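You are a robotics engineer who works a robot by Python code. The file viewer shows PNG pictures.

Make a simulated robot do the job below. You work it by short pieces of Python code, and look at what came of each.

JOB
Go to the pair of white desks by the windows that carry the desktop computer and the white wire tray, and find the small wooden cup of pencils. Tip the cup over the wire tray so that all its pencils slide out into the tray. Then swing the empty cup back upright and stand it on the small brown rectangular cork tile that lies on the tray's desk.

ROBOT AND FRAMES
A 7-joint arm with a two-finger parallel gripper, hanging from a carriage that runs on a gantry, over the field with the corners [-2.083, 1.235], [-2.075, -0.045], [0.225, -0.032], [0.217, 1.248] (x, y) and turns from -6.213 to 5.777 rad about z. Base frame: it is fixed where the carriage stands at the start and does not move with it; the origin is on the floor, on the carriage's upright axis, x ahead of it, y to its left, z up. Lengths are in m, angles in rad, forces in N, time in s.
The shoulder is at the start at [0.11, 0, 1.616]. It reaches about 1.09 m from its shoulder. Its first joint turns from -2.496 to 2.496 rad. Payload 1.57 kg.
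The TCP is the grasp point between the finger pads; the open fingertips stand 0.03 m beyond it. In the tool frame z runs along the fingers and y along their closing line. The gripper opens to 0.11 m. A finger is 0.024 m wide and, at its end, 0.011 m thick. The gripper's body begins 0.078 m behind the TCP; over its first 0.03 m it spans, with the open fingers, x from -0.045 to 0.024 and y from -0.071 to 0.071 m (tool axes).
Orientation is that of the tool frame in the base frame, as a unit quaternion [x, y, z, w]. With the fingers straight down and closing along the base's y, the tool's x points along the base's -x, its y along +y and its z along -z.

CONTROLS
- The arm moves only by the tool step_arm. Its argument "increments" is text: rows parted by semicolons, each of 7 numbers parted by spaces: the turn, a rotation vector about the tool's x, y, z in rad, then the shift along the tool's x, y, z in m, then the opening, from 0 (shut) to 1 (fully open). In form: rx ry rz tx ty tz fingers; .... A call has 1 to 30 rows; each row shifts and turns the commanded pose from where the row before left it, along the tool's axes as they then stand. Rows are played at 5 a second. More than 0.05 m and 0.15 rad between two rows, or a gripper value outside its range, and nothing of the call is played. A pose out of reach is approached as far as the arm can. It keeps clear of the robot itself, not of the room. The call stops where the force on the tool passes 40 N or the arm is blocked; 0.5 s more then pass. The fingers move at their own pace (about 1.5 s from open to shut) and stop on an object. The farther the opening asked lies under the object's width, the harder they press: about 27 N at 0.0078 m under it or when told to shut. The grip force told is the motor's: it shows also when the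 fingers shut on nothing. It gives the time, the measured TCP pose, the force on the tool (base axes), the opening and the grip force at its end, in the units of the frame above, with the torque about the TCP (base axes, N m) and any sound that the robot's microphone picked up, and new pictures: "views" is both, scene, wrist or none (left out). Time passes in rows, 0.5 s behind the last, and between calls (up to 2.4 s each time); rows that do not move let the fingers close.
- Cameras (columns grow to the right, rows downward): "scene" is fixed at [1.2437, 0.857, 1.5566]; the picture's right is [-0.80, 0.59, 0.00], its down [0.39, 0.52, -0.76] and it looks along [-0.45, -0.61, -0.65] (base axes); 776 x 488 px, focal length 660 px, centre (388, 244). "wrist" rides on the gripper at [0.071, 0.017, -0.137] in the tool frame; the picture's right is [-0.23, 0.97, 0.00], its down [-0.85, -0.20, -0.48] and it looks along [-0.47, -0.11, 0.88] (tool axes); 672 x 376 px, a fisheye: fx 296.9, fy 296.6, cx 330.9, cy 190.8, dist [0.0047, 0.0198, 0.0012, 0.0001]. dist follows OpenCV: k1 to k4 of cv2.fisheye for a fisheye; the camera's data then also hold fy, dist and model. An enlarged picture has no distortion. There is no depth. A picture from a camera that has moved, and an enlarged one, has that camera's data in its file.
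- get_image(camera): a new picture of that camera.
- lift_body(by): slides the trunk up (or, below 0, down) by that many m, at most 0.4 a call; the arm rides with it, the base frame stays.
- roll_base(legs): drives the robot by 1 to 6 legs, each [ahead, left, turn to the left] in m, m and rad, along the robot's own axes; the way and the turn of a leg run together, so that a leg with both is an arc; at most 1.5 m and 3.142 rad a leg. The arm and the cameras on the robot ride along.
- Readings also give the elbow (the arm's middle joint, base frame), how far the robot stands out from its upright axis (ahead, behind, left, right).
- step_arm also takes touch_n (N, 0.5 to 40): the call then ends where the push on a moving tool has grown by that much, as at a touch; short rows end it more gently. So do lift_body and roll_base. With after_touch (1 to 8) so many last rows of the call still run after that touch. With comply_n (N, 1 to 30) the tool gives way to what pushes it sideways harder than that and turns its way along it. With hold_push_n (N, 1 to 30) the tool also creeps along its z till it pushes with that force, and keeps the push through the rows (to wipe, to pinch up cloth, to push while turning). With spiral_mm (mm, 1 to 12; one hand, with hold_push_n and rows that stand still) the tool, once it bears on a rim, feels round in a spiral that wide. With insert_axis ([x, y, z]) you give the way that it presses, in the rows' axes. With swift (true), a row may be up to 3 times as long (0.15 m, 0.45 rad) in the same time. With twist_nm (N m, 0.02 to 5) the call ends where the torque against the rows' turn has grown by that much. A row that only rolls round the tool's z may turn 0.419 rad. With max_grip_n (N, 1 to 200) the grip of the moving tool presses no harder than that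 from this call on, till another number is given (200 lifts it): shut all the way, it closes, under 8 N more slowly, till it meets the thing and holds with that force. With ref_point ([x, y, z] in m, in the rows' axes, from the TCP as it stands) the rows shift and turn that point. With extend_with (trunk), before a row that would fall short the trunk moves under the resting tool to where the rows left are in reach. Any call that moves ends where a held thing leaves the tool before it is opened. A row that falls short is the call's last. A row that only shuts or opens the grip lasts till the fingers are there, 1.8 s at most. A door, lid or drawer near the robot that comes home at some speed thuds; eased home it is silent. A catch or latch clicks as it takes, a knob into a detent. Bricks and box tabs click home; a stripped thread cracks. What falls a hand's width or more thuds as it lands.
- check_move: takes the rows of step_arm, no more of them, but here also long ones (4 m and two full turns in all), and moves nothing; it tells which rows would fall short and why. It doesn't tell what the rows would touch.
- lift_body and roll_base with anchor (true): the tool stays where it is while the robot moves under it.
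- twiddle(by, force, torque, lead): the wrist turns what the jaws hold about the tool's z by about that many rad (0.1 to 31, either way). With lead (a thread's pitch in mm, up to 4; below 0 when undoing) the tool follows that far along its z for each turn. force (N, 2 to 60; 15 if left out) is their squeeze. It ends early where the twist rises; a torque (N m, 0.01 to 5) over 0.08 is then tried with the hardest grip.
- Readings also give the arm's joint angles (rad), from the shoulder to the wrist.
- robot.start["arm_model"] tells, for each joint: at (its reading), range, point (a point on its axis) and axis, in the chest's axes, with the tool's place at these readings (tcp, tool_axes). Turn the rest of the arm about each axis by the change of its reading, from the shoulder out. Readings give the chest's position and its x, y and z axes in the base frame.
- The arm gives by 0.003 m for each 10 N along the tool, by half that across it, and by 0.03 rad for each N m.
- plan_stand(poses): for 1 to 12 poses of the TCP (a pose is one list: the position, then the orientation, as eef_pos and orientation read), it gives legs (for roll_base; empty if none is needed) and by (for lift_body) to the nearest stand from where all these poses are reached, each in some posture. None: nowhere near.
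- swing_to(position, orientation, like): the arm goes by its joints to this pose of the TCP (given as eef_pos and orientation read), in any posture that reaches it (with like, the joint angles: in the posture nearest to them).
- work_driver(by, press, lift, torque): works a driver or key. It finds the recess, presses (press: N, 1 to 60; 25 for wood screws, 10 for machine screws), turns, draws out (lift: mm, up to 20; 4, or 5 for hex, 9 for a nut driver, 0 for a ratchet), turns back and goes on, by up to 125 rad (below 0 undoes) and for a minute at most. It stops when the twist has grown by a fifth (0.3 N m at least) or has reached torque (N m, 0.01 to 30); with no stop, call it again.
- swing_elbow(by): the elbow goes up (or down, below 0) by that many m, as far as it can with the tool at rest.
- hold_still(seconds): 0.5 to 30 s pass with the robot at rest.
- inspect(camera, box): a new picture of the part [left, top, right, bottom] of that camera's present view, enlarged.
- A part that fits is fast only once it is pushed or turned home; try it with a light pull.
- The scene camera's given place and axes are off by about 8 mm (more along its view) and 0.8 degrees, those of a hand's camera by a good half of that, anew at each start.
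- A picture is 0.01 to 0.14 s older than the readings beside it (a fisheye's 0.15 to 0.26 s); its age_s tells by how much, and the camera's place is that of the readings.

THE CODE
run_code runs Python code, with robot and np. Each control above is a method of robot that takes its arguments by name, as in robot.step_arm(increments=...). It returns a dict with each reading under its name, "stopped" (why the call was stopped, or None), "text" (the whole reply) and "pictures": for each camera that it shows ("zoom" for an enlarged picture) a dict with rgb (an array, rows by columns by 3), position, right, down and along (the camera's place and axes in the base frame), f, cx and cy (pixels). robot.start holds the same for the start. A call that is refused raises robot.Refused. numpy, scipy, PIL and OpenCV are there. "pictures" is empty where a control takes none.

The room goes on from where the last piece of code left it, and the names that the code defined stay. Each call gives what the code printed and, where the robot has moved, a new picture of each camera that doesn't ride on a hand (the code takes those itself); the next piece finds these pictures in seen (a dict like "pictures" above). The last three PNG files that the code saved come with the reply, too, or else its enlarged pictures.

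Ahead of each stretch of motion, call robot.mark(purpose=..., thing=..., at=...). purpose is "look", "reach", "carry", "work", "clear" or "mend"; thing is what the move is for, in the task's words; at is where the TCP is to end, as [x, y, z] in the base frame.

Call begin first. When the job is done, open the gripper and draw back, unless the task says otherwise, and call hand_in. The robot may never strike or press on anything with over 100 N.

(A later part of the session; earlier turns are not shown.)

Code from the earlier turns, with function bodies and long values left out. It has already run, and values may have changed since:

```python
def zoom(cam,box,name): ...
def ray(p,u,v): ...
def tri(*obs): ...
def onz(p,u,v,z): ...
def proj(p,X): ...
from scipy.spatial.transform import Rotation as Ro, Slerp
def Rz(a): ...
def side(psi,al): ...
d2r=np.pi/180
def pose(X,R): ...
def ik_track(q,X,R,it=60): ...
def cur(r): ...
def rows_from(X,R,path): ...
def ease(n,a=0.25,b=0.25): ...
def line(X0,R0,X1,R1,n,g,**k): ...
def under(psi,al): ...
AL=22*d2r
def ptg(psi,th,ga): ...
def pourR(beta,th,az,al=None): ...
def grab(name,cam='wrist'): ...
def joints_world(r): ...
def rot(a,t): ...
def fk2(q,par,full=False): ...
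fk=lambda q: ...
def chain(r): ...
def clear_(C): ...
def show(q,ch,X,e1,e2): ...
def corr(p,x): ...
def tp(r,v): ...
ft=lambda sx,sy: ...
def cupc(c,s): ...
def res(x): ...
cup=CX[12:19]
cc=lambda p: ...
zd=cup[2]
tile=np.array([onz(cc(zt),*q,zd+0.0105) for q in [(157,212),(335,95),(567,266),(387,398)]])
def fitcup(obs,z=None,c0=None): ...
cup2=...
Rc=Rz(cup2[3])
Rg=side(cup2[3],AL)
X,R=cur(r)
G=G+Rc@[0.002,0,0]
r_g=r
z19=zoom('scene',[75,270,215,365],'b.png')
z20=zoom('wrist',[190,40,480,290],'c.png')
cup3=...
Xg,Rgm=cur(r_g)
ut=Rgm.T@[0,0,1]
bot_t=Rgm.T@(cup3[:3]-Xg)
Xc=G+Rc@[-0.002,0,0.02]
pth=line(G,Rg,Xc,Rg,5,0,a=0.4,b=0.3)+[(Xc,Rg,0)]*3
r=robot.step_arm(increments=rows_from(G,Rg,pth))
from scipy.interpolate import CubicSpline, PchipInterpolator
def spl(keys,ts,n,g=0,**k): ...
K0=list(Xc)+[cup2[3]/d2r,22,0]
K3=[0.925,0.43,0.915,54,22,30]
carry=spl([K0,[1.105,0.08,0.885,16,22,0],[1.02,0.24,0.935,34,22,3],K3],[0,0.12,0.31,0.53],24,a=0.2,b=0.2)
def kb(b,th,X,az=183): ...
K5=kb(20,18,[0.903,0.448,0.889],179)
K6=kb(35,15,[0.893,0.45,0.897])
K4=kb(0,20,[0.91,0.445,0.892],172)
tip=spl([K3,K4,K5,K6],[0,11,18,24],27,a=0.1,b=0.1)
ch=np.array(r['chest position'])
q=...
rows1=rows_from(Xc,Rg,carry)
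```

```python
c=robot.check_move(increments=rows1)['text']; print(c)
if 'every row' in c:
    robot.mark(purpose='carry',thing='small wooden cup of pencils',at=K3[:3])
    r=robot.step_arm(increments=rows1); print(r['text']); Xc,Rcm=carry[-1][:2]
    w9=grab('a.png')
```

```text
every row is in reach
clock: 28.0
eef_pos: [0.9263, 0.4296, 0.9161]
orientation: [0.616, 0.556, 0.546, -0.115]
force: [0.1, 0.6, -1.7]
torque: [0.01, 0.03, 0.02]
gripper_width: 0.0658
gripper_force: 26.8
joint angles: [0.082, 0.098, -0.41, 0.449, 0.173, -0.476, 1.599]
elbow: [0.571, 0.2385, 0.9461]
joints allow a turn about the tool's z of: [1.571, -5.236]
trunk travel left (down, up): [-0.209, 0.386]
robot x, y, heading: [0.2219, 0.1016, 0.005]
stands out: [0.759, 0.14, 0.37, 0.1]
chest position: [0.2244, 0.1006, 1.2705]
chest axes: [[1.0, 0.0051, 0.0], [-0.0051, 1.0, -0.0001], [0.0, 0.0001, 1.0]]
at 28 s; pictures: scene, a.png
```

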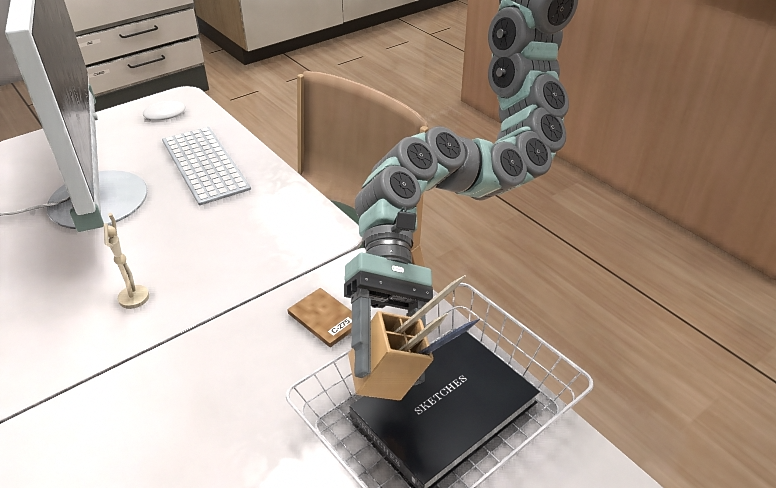

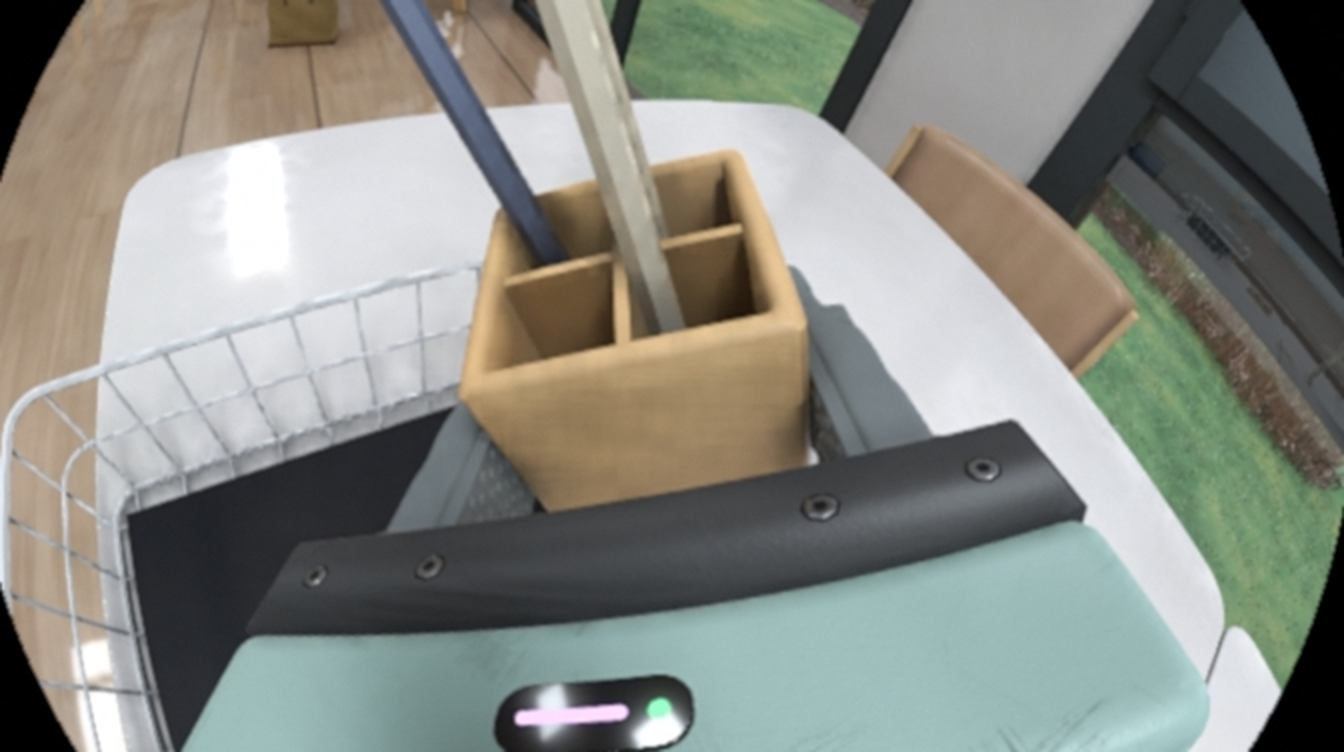

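```python
K4=kb(0,20,[0.925,0.445,0.882],173);K5=kb(20,18,[0.912,0.448,0.885],180);K6=kb(35,15,[0.899,0.45,0.897])
tip=spl([K3,K4,K5,K6],[0,11,19,26],30,a=0.1,b=0.1)
rows2=rows_from(Xc,Rcm,tip); c=robot.check_move(increments=rows2)['text']; print(c)
if 'every row' in c:
    robot.mark(purpose='work',thing='tip the cup of pencils over the wire tray',at=K6[:3])
    r=robot.step_arm(increments=rows2); print(r['text']); Xc,Rcm=tip[-1][:2]
    w10=grab('a.png'); z23=zoom('scene',[270,270,610,488],'b.png')
```

```text
rows 30 max turn 0.133 max shift 0.0047
every row is in reach
clock: 34.5
eef_pos: [0.8993, 0.4496, 0.8976]
orientation: [-0.07, 0.79, 0.441, 0.42]
force: [-0.3, -0.1, -1.2]
torque: [0.05, 0.0, -0.02]
gripper_width: 0.0658
gripper_force: 26.7
joint angles: [-0.265, 0.079, -0.037, 0.463, 0.686, -0.333, 0.045]
elbow: [0.548, 0.1757, 0.8805]
joints allow a turn about the tool's z of: [3.665, -3.665]
trunk travel left (down, up): [-0.209, 0.386]
robot x, y, heading: [0.2219, 0.1016, 0.005]
stands out: [0.724, 0.14, 0.398, 0.1]
chest position: [0.2243, 0.1006, 1.2705]
chest axes: [[1.0, 0.0051, -0.0002], [-0.0051, 1.0, -0.0001], [0.0002, 0.0001, 1.0]]
heard: thud
b.png (488, 776, 3) {'position': [1.2437, 0.857, 1.5566], 'right': [-0.804, 0.5946, 0.0], 'down': [0.3867, 0.5229, -0.7596], 'along': [-0.4516, -0.6107, -0.6504], 'f': 1478.5, 'cx': 271.6, 'cy': -58.2, 'age_s': 0.126}
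at 35 s; pictures: scene, a.png, b.png
```

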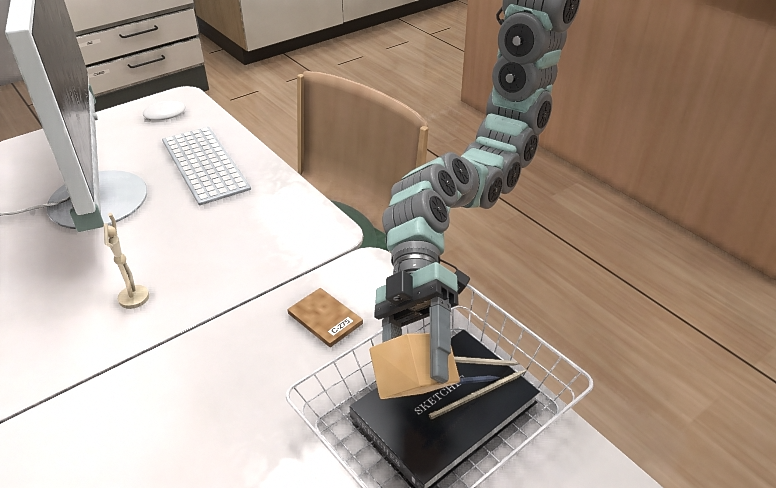

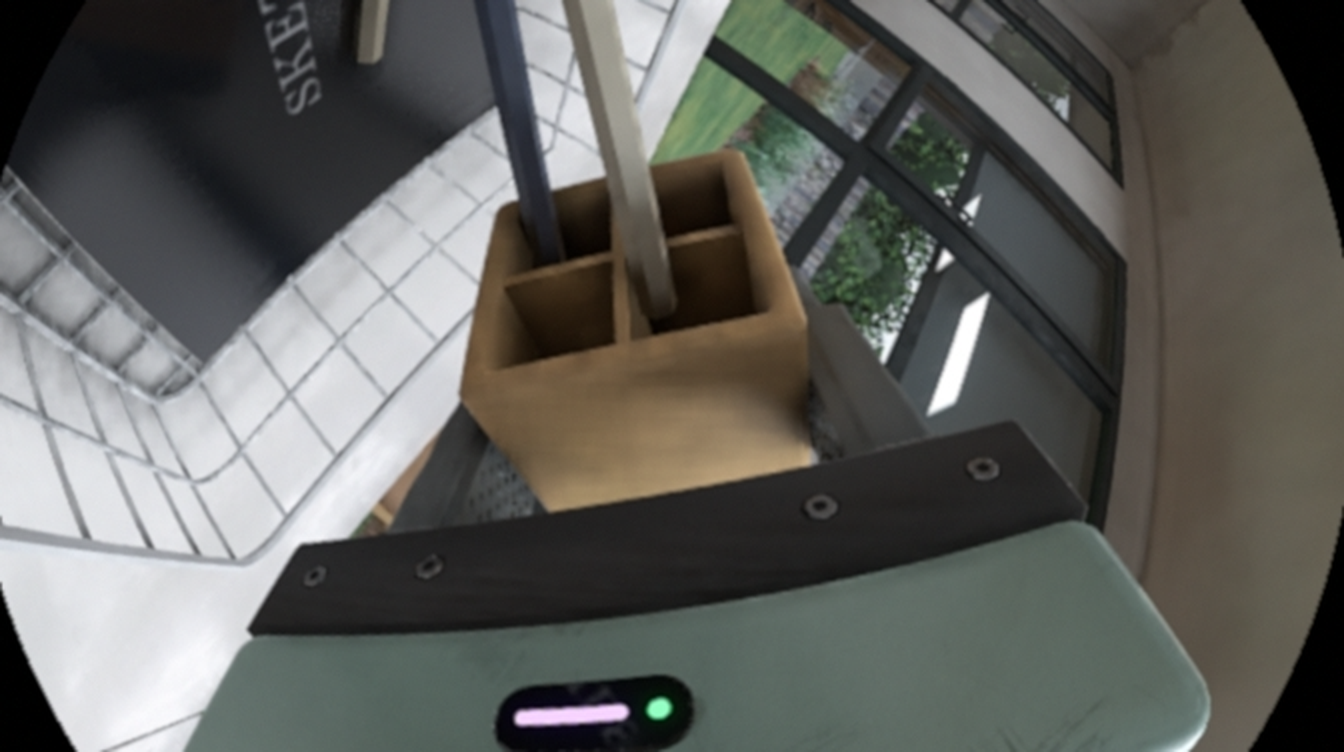

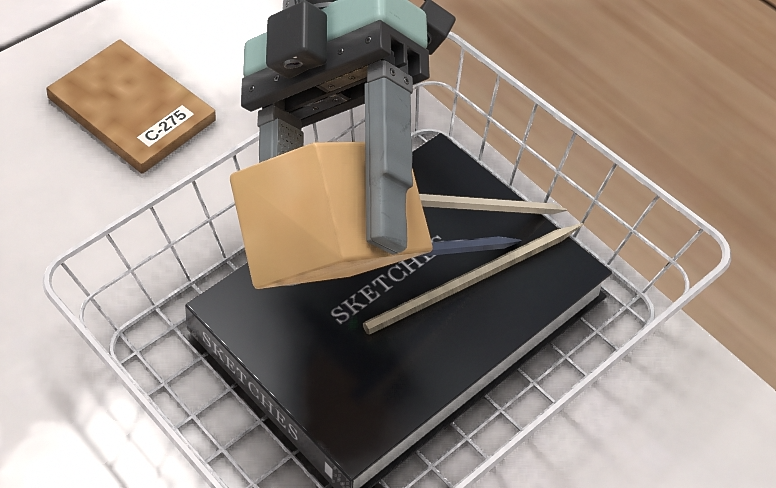

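```python
z24=zoom('scene',[425,335,565,425],'a.png'); z25=zoom('wrist',[200,0,420,200],'b.png')
for n,uv in(('long',(566,209)),('out tip',(579,227)),('out tail',(367,327)),('blue',(523,241))): print(n,onz(cc(z23),*uv,0.775))
```

```text
a.png (488, 776, 3) {'position': [1.2437, 0.857, 1.5566], 'right': [-0.804, 0.5946, 0.0], 'down': [0.3867, 0.5229, -0.7596], 'along': [-0.4516, -0.6107, -0.6504], 'f': 3581.4, 'cx': -192.2, 'cy': -493.4, 'age_s': 0.126}
b.png (672, 672, 3) {'position': [0.7627, 0.3748, 0.8917], 'right': [-0.3216, 0.527, 0.7867], 'down': [0.3523, -0.7046, 0.616], 'along': [0.8789, 0.4752, 0.041], 'f': 738.8, 'cx': 406.5, 'cy': 620.2, 'age_s': 0.229}
long [0.7067 0.4648 0.775 ]
out tip [0.7109 0.4809 0.775 ]
out tail [0.8745 0.4565 0.775 ]
blue [0.7489 0.4668 0.775 ]
at 35 s; pictures: a.png, b.png
```

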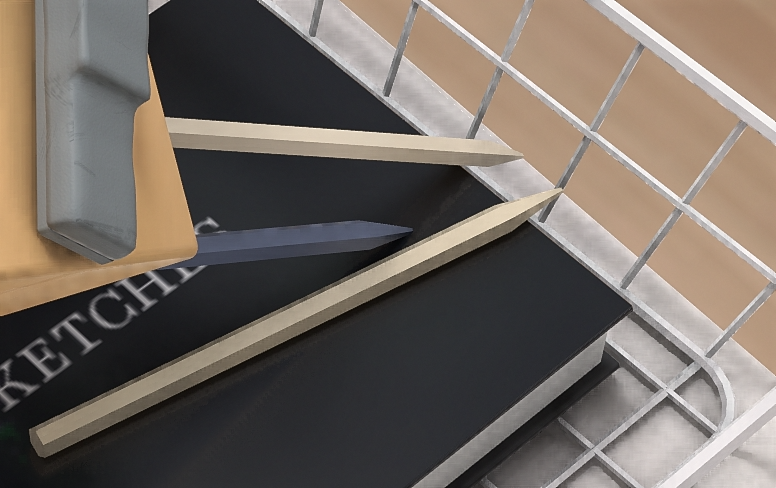

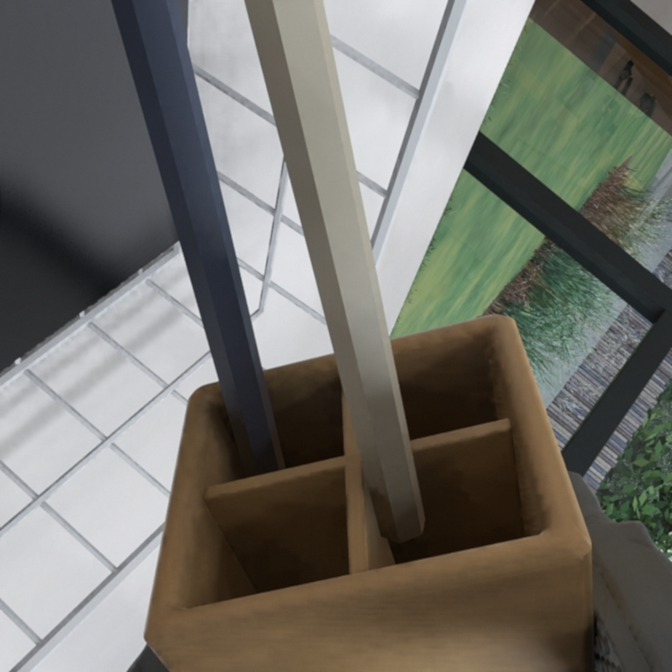

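```python
K7=kb(39,14,[0.952,0.451,0.897])
p3=spl([K6,K7],[0,1],11,a=0.2,b=0.2); rows3=rows_from(Xc,Rcm,p3); c=robot.check_move(increments=rows3)['text']; print(c)
if 'every row' in c:
    robot.mark(purpose='work',thing='tip the cup of pencils over the wire tray',at=K7[:3])
    r=robot.step_arm(increments=rows3); print(r['text']); Xc,Rcm=p3[-1][:2]
    w11=grab('a.png'); z26=zoom('scene',[270,270,610,488],'b.png')
```

```text
rows 11 max turn 0.01 max shift 0.006
every row is in reach
clock: 37.0
eef_pos: [0.9526, 0.451, 0.8975]
orientation: [-0.08, 0.785, 0.417, 0.451]
force: [0.6, 0.0, -1.2]
torque: [-0.01, 0.01, -0.01]
gripper_width: 0.0658
gripper_force: 26.8
joint angles: [-0.279, 0.124, -0.012, 0.408, 0.719, -0.291, -0.044]
elbow: [0.5862, 0.1817, 0.8879]
joints allow a turn about the tool's z of: [3.665, -3.142]
trunk travel left (down, up): [-0.209, 0.386]
robot x, y, heading: [0.2219, 0.1016, 0.005]
stands out: [0.779, 0.14, 0.4, 0.1]
chest position: [0.2245, 0.1006, 1.2705]
chest axes: [[1.0, 0.0051, 0.0], [-0.0051, 1.0, 0.0], [0.0, 0.0, 1.0]]
heard: thud, thud
b.png (488, 776, 3) {'position': [1.2437, 0.857, 1.5566], 'right': [-0.804, 0.5946, 0.0], 'down': [0.3867, 0.5229, -0.7596], 'along': [-0.4516, -0.6107, -0.6504], 'f': 1478.5, 'cx': 271.6, 'cy': -58.2, 'age_s': 0.116}
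at 37 s; pictures: scene, a.png, b.png
```

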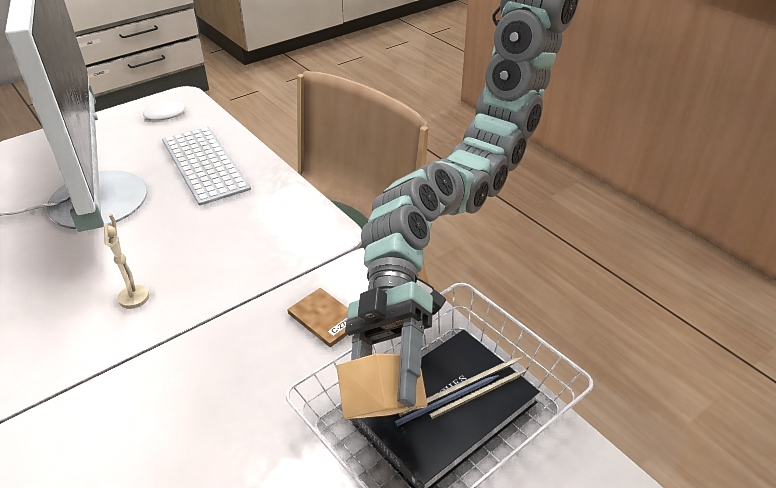

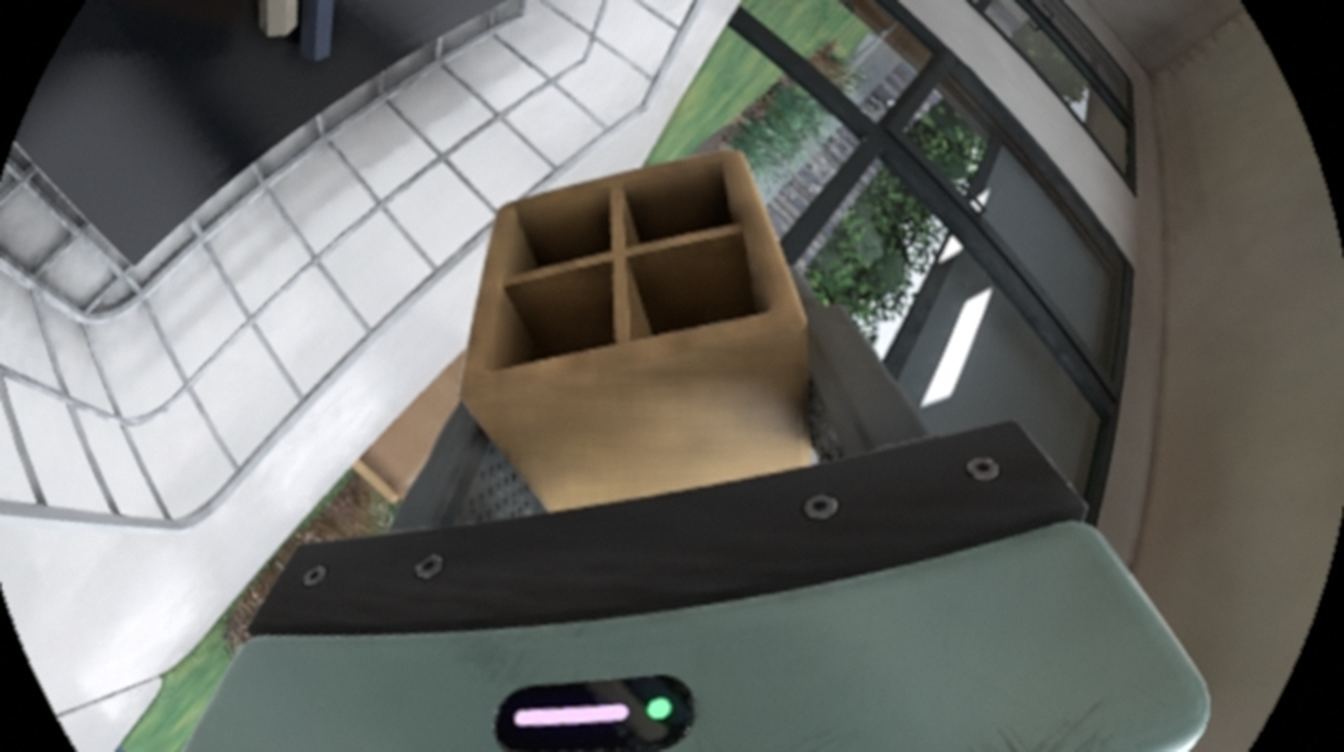

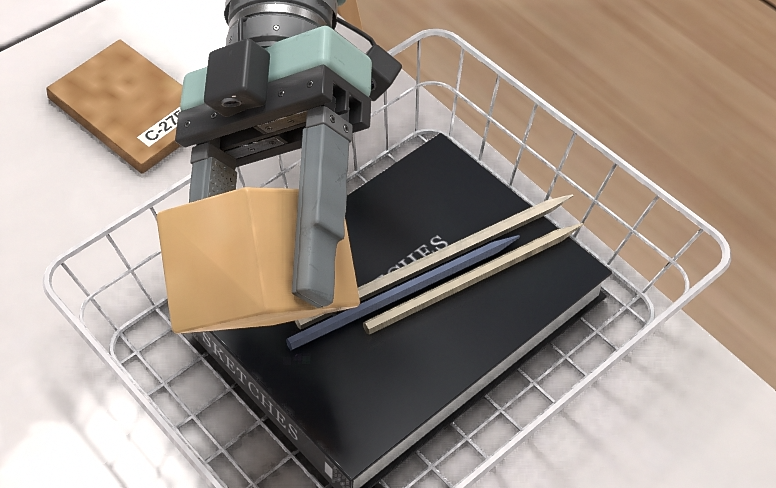

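```python
tc=tile.mean(0); e_=(tile[0]-tile[1])+(tile[3]-tile[2]); ty=np.arctan2(e_[1],e_[0]); print(tc,ty/d2r)
Rp=side(ty,AL); Xp=tc-Rp@bot_t; print(Xp,Rp@ut)
KP=list(Xp+[0,0,0.012])+[ty/d2r,22,0]
back=spl([K7,[0.945,0.43,0.915,46,20,75],[0.925,0.33,0.912,30,22,10],[0.89,0.215,0.875,13,22,0],KP],[0,9,18,24,30],34,a=0.1,b=0.15)
for up in (0,0.06,0.1):
    print('up',up)
    ch=np.array(r['chest position'])+[0,0,up]; q=np.array(r['joint angles'])
    for i,(X_,R_,g) in enumerate(back+line(Xp,Rp,Xp-0.09*Rp[:,2]+[0,0,0.02],Rp,6,1)):
        q,e1,e2=ik_track(q,X_-ch,R_)
        if i%3==0 and i>10: show(q,ch,X_,e1,e2)
print(robot.check_move(increments=rows_from(Xc,Rcm,back[1::2]))['text'])
```

```text
[0.874925 0.17905  0.7503  ] 8.616806727880729
[0.87532272 0.17980449 0.79581596] [ 0.00382971 -0.00304659  0.99998803]
up 0
[0.942 0.414 0.915] [-0.13  0.1  -0.23  0.47  0.27 -0.4   1.48] 0.0 0.0 elb [0.56 0.22 0.91] clear desk,tray 0.148 0.101
[0.935 0.38  0.914] [-0.1   0.07 -0.31  0.5   0.11 -0.42  1.88] 0.0 0.0 elb [0.54 0.23 0.92] clear desk,tray 0.166 0.103
[0.927 0.338 0.912] [-0.1   0.04 -0.37  0.54 -0.04 -0.41  2.16] 0.0 0.0 elb [0.51 0.25 0.93] clear desk,tray 0.18 0.107
[0.911 0.281 0.902] [-0.12  0.01 -0.4   0.57 -0.13 -0.39  2.29] 0.0 0.0 elb [0.48 0.25 0.92] clear desk,tray 0.17 0.11
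[0.892 0.22  0.879] [-0.11 -0.03 -0.42  0.59 -0.16 -0.36  2.36] 0.0 0.0 elb [0.46 0.24 0.91] clear desk,tray 0.147 0.111
[0.882 0.194 0.851] [-0.05 -0.05 -0.41  0.58 -0.1  -0.33  2.35] 0.0 0.0 elb [0.44 0.23 0.9 ] clear desk,tray 0.119 0.104
[0.876 0.181 0.82 ] [ 0.02 -0.07 -0.39  0.55 -0.01 -0.29  2.31] 0.0 0.0 elb [0.43 0.22 0.89] clear desk,tray 0.088 0.095
[0.875 0.18  0.808] [ 0.05 -0.08 -0.38  0.54  0.03 -0.28  2.3 ] 0.0 0.0 elb [0.43 0.22 0.88] clear desk,tray 0.076 0.091
[0.834 0.174 0.823] [-0.07 -0.11 -0.4   0.6   0.02 -0.3   2.31] 0.0 0.0 elb [0.39 0.22 0.89] clear desk,tray 0.091 0.103
[0.793 0.167 0.85 ] [-0.24 -0.14 -0.37  0.65 -0.04 -0.32  2.47] 0.0206 0.039 elb [0.35 0.2  0.89] clear desk,tray 0.11 0.112
up 0.06
[0.942 0.414 0.915] [-0.09  0.08 -0.22  0.43  0.36 -0.35  1.37] 0.0 0.0 elb [0.55 0.21 0.95] clear desk,tray 0.179 0.101
[0.935 0.38  0.914] [-0.03  0.05 -0.3   0.46  0.2  -0.36  1.77] 0.0 0.0 elb [0.53 0.23 0.96] clear desk,tray 0.181 0.103
[0.927 0.338 0.912] [-0.01  0.02 -0.37  0.49  0.07 -0.36  2.05] 0.0 0.0 elb [0.5  0.24 0.96] clear desk,tray 0.18 0.107
[0.911 0.281 0.902] [-0.   -0.02 -0.41  0.52  0.   -0.34  2.17] 0.0 0.0 elb [0.47 0.24 0.96] clear desk,tray 0.17 0.11
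[0.892 0.22  0.879] [ 0.04 -0.06 -0.42  0.53  0.   -0.3   2.22] 0.0 0.0 elb [0.45 0.24 0.95] clear desk,tray 0.147 0.111
[0.882 0.194 0.851] [ 0.1  -0.07 -0.4   0.52  0.08 -0.27  2.19] 0.0 0.0 elb [0.43 0.23 0.94] clear desk,tray 0.119 0.104
[0.876 0.181 0.82 ] [ 0.17 -0.08 -0.36  0.49  0.19 -0.24  2.15] 0.0 0.0 elb [0.42 0.22 0.92] clear desk,tray 0.088 0.095
[0.875 0.18  0.808] [ 0.19 -0.08 -0.35  0.48  0.23 -0.23  2.14] 0.0 0.0 elb [0.42 0.22 0.92] clear desk,tray 0.076 0.091
[0.834 0.174 0.823] [ 0.11 -0.12 -0.36  0.53  0.24 -0.25  2.14] 0.0 0.0 elb [0.38 0.22 0.92] clear desk,tray 0.091 0.103
[0.793 0.167 0.85 ] [-0.03 -0.16 -0.39  0.59  0.19 -0.27  2.18] 0.0 0.0 elb [0.35 0.22 0.94] clear desk,tray 0.121 0.125
up 0.1
[0.942 0.414 0.915] [-0.08  0.08 -0.2   0.4   0.45 -0.31  1.29] 0.0 0.0 elb [0.55 0.2  0.97] clear desk,tray 0.179 0.101
[0.935 0.38  0.914] [-0.    0.05 -0.28  0.42  0.29 -0.32  1.71] 0.0 0.0 elb [0.52 0.22 0.98] clear desk,tray 0.181 0.103
[0.927 0.338 0.912] [ 0.04  0.01 -0.35  0.45  0.17 -0.32  1.99] 0.0 0.0 elb [0.5  0.23 0.98] clear desk,tray 0.18 0.107
[0.911 0.281 0.902] [ 0.07 -0.03 -0.38  0.48  0.11 -0.3   2.1 ] 0.0 0.0 elb [0.47 0.23 0.98] clear desk,tray 0.17 0.11
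[0.892 0.22  0.879] [ 0.13 -0.06 -0.39  0.49  0.13 -0.26  2.14] 0.0 0.0 elb [0.44 0.23 0.97] clear desk,tray 0.147 0.111
[0.882 0.194 0.851] [ 0.19 -0.08 -0.36  0.48  0.22 -0.23  2.11] 0.0 0.0 elb [0.43 0.22 0.96] clear desk,tray 0.119 0.104
[0.876 0.181 0.82 ] [ 0.24 -0.08 -0.31  0.45  0.35 -0.2   2.07] 0.0 0.0 elb [0.42 0.21 0.94] clear desk,tray 0.088 0.095
[0.875 0.18  0.808] [ 0.25 -0.08 -0.29  0.44  0.4  -0.19  2.05] 0.0 0.0 elb [0.42 0.2  0.94] clear desk,tray 0.076 0.091
[0.834 0.174 0.823] [ 0.19 -0.12 -0.3   0.49  0.4  -0.21  2.06] 0.0 0.0 elb [0.38 0.21 0.94] clear desk,tray 0.091 0.103
[0.793 0.167 0.85 ] [ 0.1  -0.16 -0.33  0.55  0.35 -0.24  2.09] 0.0 0.0 elb [0.34 0.21 0.96] clear desk,tray 0.121 0.125
rows 17 max turn 0.327 max shift 0.0484
every row is in reach
at 37 s; pictures: scene
```

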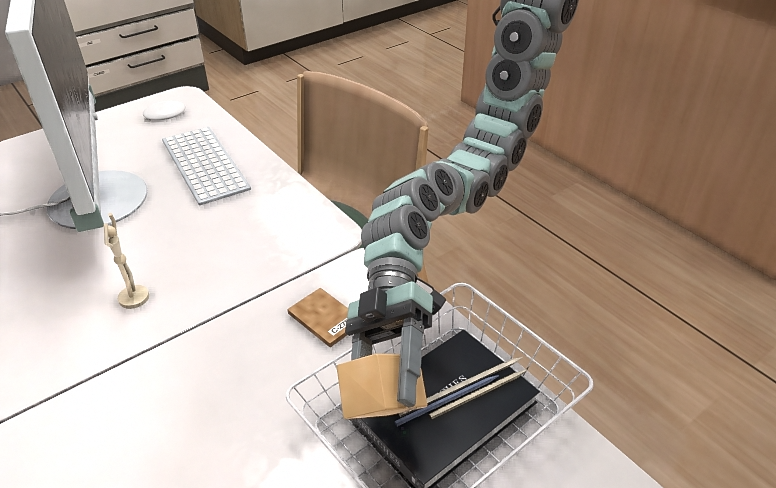

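```python
def retime(X,R,dense,n,mt=0.14,ms=0.03,**k):
    D=[(X,R,0)]+dense
    c=np.r_[0,np.cumsum([((np.linalg.norm(Ro.from_matrix(a[1].T@b[1]).as_rotvec())/mt)**3+(np.linalg.norm(b[0]-a[0])/ms)**3)**(1/3) for a,b in zip(D,D[1:])])]
    return [D[min(np.searchsorted(c,s*c[-1]-1e-9),len(D)-1)] for s in ease(n,**k)]
KP=list(Xp+[0,0,0.015])+[ty/d2r,22,0]
dense=spl([K7,[0.945,0.43,0.915,46,20,75],[0.925,0.33,0.912,30,22,10],[0.89,0.215,0.875,13,22,0],KP],[0,9,18,24,30],1500,a=0,b=0)
back=retime(Xc,Rcm,dense,30,a=0.08,b=0.17)
rows4=rows_from(Xc,Rcm,back); c=robot.check_move(increments=rows4)['text']; print(c)
if 'every row' in c:
    robot.mark(purpose='carry',thing='empty cup to the cork tile',at=Xp.tolist())
    r=robot.step_arm(increments=rows4); print(r['text']); Xc,Rcm=back[-1][:2]
    w12=grab('a.png'); z27=zoom('scene',[250,240,410,360],'b.png'); z28=zoom('wrist',[190,40,480,290],'c.png')
```

```text
rows 30 max turn 0.136 max shift 0.0278
every row is in reach
clock: 43.2
eef_pos: [0.8759, 0.179, 0.8127]
orientation: [0.826, 0.065, 0.558, -0.039]
force: [0.4, 0.2, -0.5]
torque: [0.02, 0.0, 0.0]
gripper_width: 0.0658
gripper_force: 26.5
joint angles: [0.08, -0.077, -0.449, 0.543, 0.009, -0.286, 2.161]
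elbow: [0.4277, 0.2374, 0.8956]
joints allow a turn about the tool's z of: [1.222, -6.283]
trunk travel left (down, up): [-0.209, 0.386]
robot x, y, heading: [0.2219, 0.1016, 0.005]
stands out: [0.691, 0.14, 0.222, 0.1]
chest position: [0.2244, 0.1005, 1.271]
chest axes: [[1.0, 0.0051, 0.0], [-0.0051, 1.0, 0.0], [0.0, 0.0, 1.0]]
b.png (488, 776, 3) {'position': [1.2437, 0.857, 1.5566], 'right': [-0.804, 0.5946, 0.0], 'down': [0.3867, 0.5229, -0.7596], 'along': [-0.4516, -0.6107, -0.6504], 'f': 2686.0, 'cx': 623.9, 'cy': 16.3, 'age_s': 0.116}
c.png (672, 672, 3) {'position': [0.7798, 0.1494, 0.9292], 'right': [0.0626, -0.9772, -0.2026], 'down': [-0.7843, 0.0774, -0.6156], 'along': [0.6173, 0.1975, -0.7616], 'f': 575.8, 'cx': 324.5, 'cy': 402.3, 'age_s': 0.219}
at 43 s; pictures: scene, a.png, b.png, c.png
```

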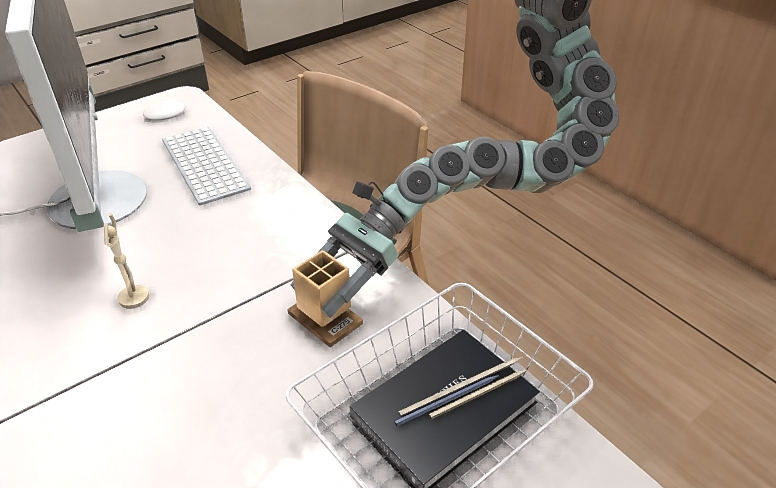

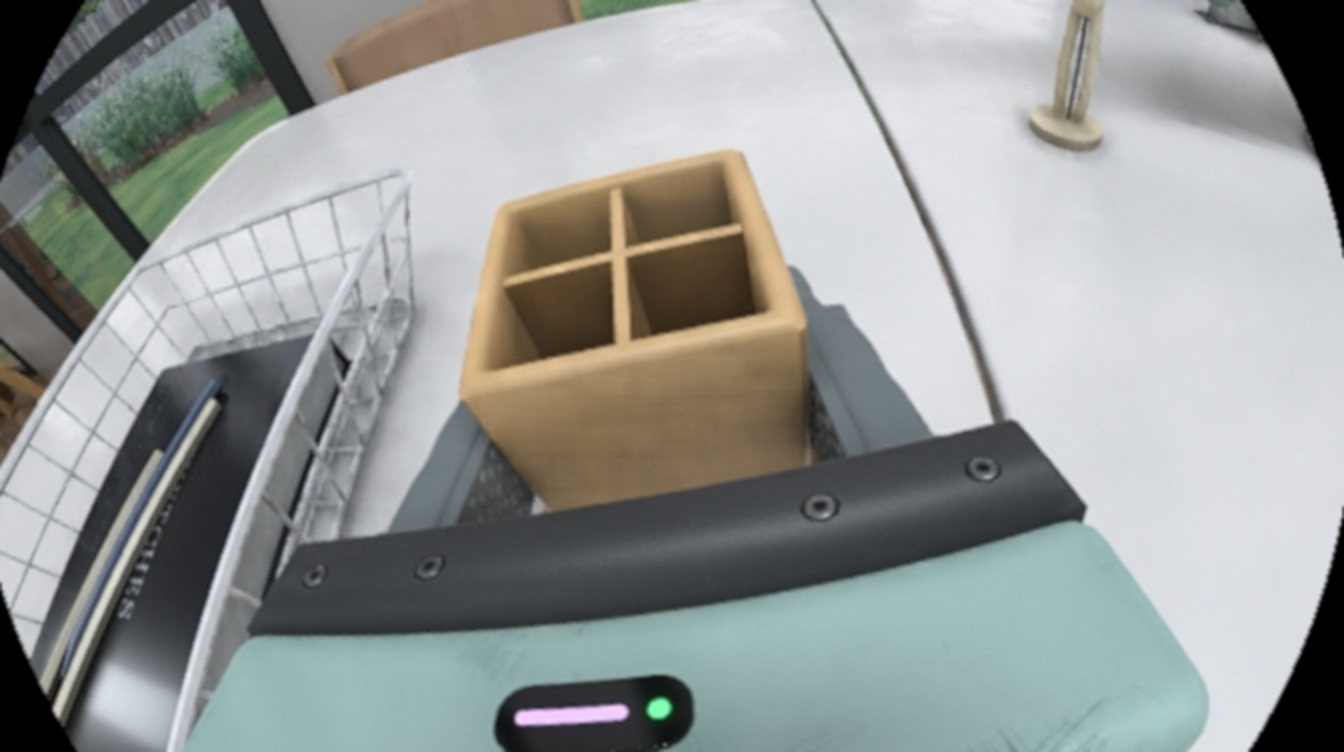

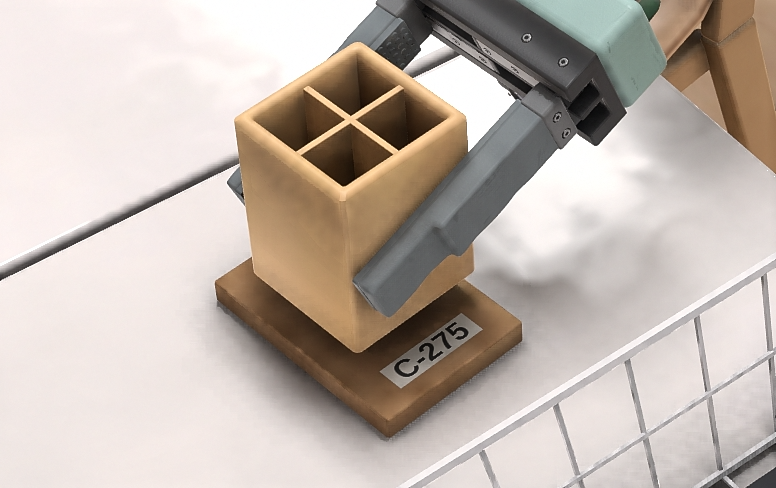

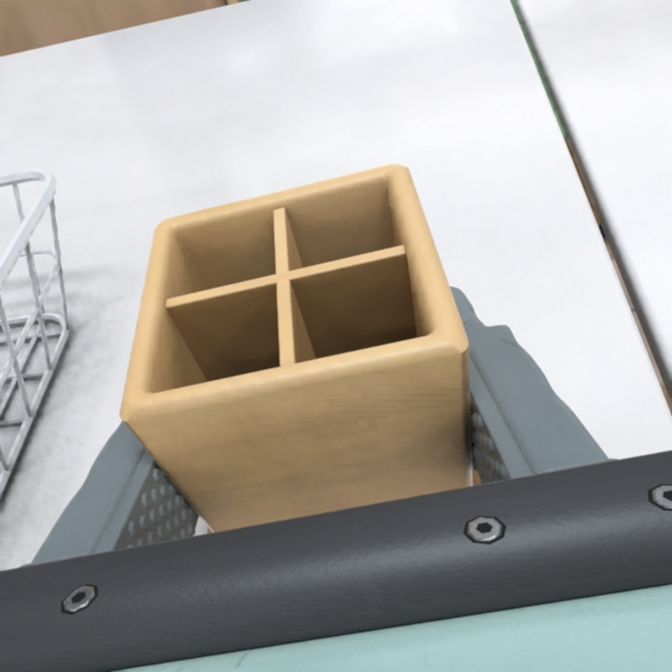

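```python
X,R=cur(r); b=X+R@bot_t; c0=cup.copy(); c0[:3]=b; c0[3]=ty
cup4=fitcup([(z27,(1,-1,1),(233,119)),(z27,(-1,1,1),(469,114)),(z27,(-1,-1,1),(357,39)),(z27,(1,-1,0),(254,274)),(z27,(1,1,0),(357,356)),(z27,(-1,1,0),(474,272))],z=b[2],c0=c0); print(b,cup4.round(4),tc,R@ut)
d=tc-cup4[:3]; print(d)
if np.abs(d[:2]).max()<0.006:
    A=Xc+[d[0],d[1],-0.010]
    pth=line(Xc,Rcm,A,Rcm,3,0,a=0,b=0)+[(A-[0,0,0.0013*i],Rcm,0) for i in range(1,11)]
    r=robot.step_arm(increments=rows_from(Xc,Rcm,pth),touch_n=2.5); print(r['text'])
    z29=zoom('scene',[250,240,410,360],'b.png')
```

```text
rms 1.34
[0.87559529 0.17788539 0.76719071] [0.8746 0.1791 0.7672 0.1549 0.0639 0.0642 0.087 ] [0.874925 0.17905  0.7503  ] [0.00180951 0.00486    0.99998655]
[ 2.80536633e-04 -3.04180885e-05 -1.68907144e-02]
rows 13 max turn 0.0 max shift 0.0033
clock: 45.6
eef_pos: [0.8771, 0.1781, 0.7975]
orientation: [0.826, 0.063, 0.559, -0.04]
force: [-0.3, -0.5, -0.3]
torque: [0.07, -0.01, -0.03]
gripper_width: 0.0658
gripper_force: 26.8
joint angles: [0.122, -0.08, -0.426, 0.527, 0.068, -0.274, 2.15]
elbow: [0.4295, 0.232, 0.8851]
joints allow a turn about the tool's z of: [1.222, -6.283]
trunk travel left (down, up): [-0.21, 0.385]
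robot x, y, heading: [0.2219, 0.1016, 0.005]
stands out: [0.691, 0.14, 0.217, 0.1]
chest position: [0.2243, 0.1005, 1.271]
chest axes: [[1.0, 0.0051, 0.0], [-0.0051, 1.0, 0.0], [0.0, 0.0, 1.0]]
stopped in row 9: the force on the tool changed by as much as was asked; the commanded pose now lies on the row's line, as far along as the tool got
b.png (488, 776, 3) {'position': [1.2437, 0.857, 1.5566], 'right': [-0.804, 0.5946, 0.0], 'down': [0.3867, 0.5229, -0.7596], 'along': [-0.4516, -0.6107, -0.6504], 'f': 2686.0, 'cx': 623.9, 'cy': 16.3, 'age_s': 0.092}
at 46 s; pictures: scene, b.png
```

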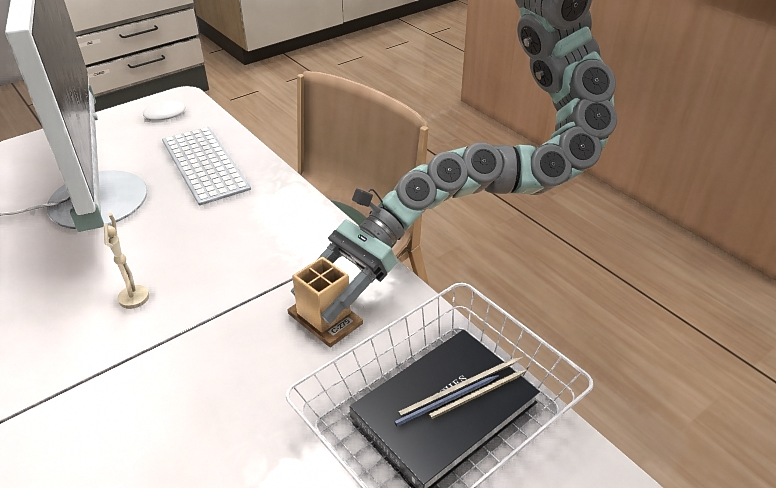

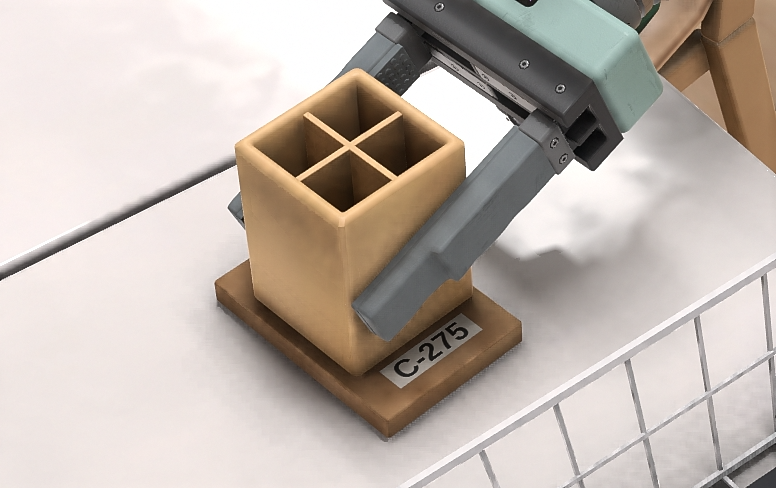

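```python
X,R=cur(r)
robot.mark(purpose='clear',thing='empty cup on the cork tile',at=(X+[-0.18,-0.027,0]).tolist())
r=robot.step_arm(increments='0 0 0 0 0 0 1'); print(r['gripper_width'],r['stopped'],r['force'])
if r['gripper_width']>0.1:
    r=robot.roll_base(legs=[[-0.18,-0.026,0]]); print(r['text'])
z30=zoom('scene',[250,240,410,360],'a.png'); z31=zoom('scene',[270,270,610,488],'b.png'); w13=grab('c.png')
```

```text
0.1095 None [0.3, -0.7, 0.3]
clock: 48.3
eef_pos: [0.7015, 0.1494, 0.7972]
orientation: [0.827, 0.062, 0.558, -0.04]
force: [1.5, 0.3, 0.4]
torque: [0.03, 0.01, 0.02]
gripper_width: 0.1095
gripper_force: 0.1
joint angles: [0.122, -0.08, -0.428, 0.527, 0.066, -0.274, 2.149]
elbow: [0.2536, 0.2053, 0.8847]
trunk travel left (down, up): [-0.21, 0.385]
robot x, y, heading: [0.0504, 0.0728, -0.002]
stands out: [0.695, 0.14, 0.217, 0.1]
chest position: [0.0487, 0.0722, 1.2713]
chest axes: [[1.0, 0.0017, -0.0001], [-0.0017, 1.0, 0.0], [0.0001, 0.0, 1.0]]
a.png (488, 776, 3) {'position': [1.2437, 0.857, 1.5566], 'right': [-0.804, 0.5946, 0.0], 'down': [0.3867, 0.5229, -0.7596], 'along': [-0.4516, -0.6107, -0.6504], 'f': 2686.0, 'cx': 623.9, 'cy': 16.3, 'age_s': 0.066}
b.png (488, 776, 3) {'position': [1.2437, 0.857, 1.5566], 'right': [-0.804, 0.5946, 0.0], 'down': [0.3867, 0.5229, -0.7596], 'along': [-0.4516, -0.6107, -0.6504], 'f': 1478.5, 'cx': 271.6, 'cy': -58.2, 'age_s': 0.066}
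at 48 s; pictures: scene, a.png, b.png, c.png
```

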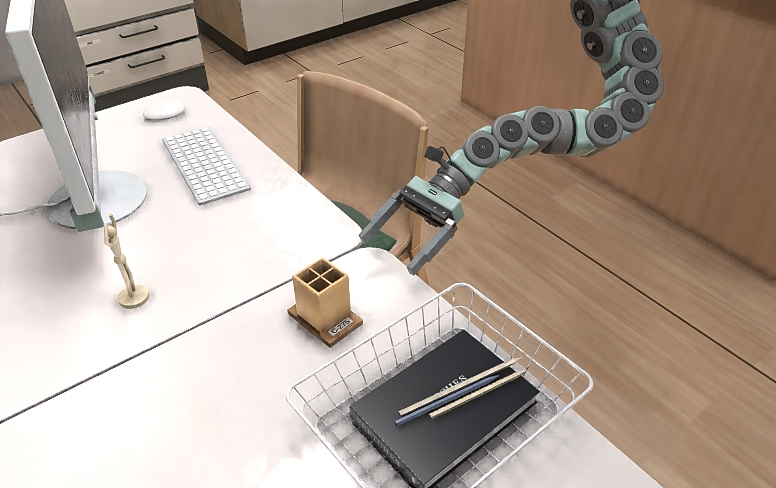

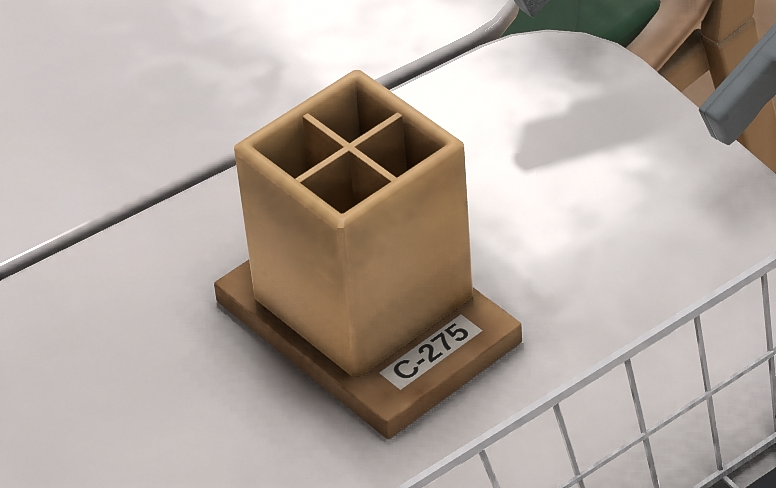

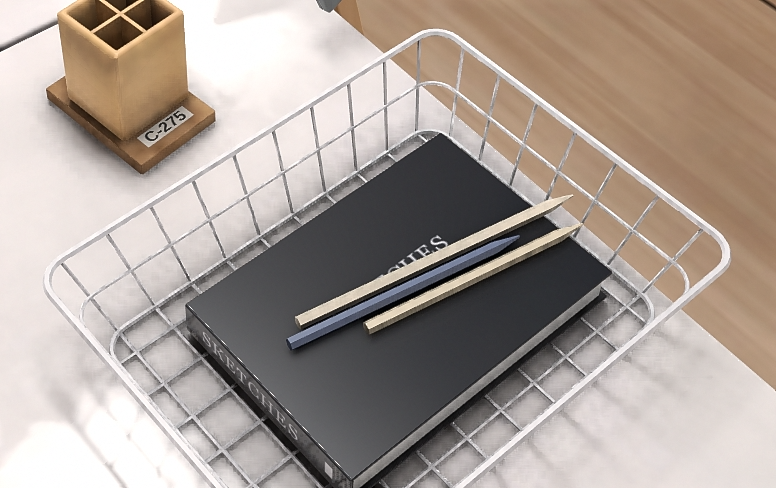

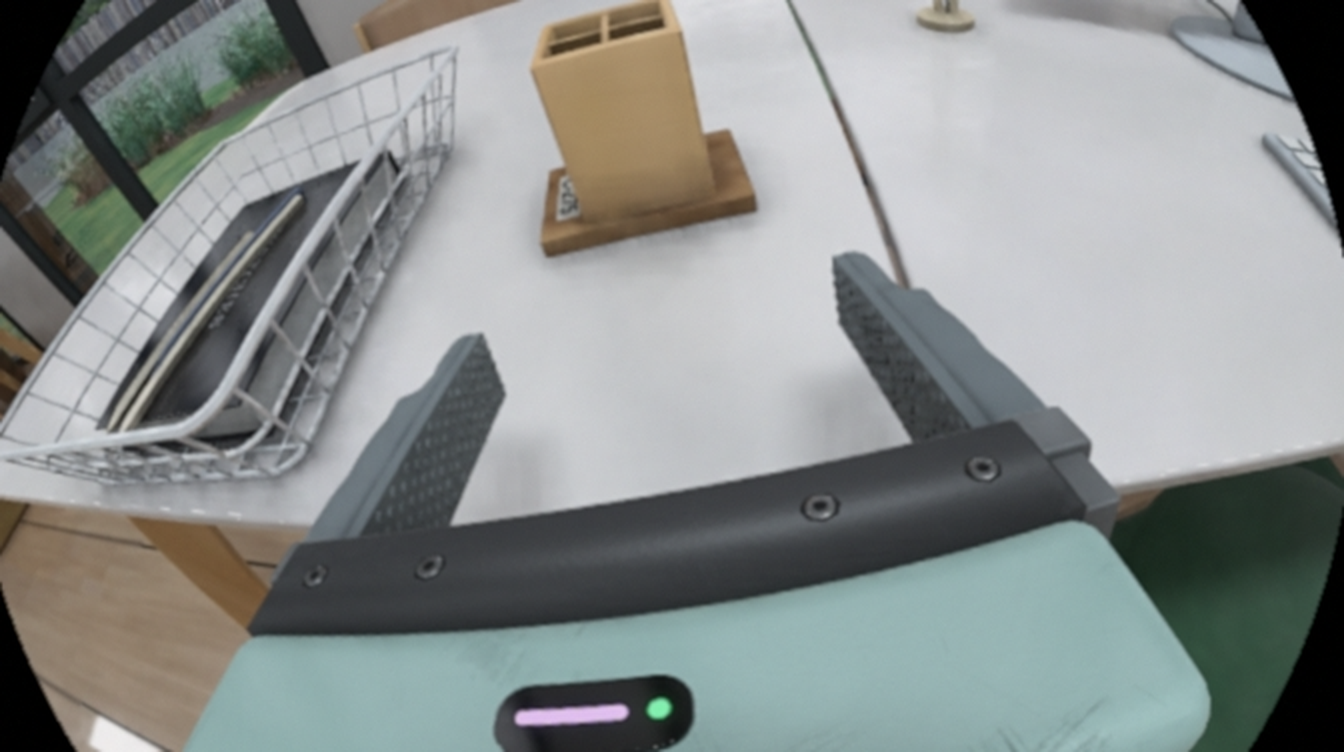

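Request:
hand_in()

```text
Handed in.
```

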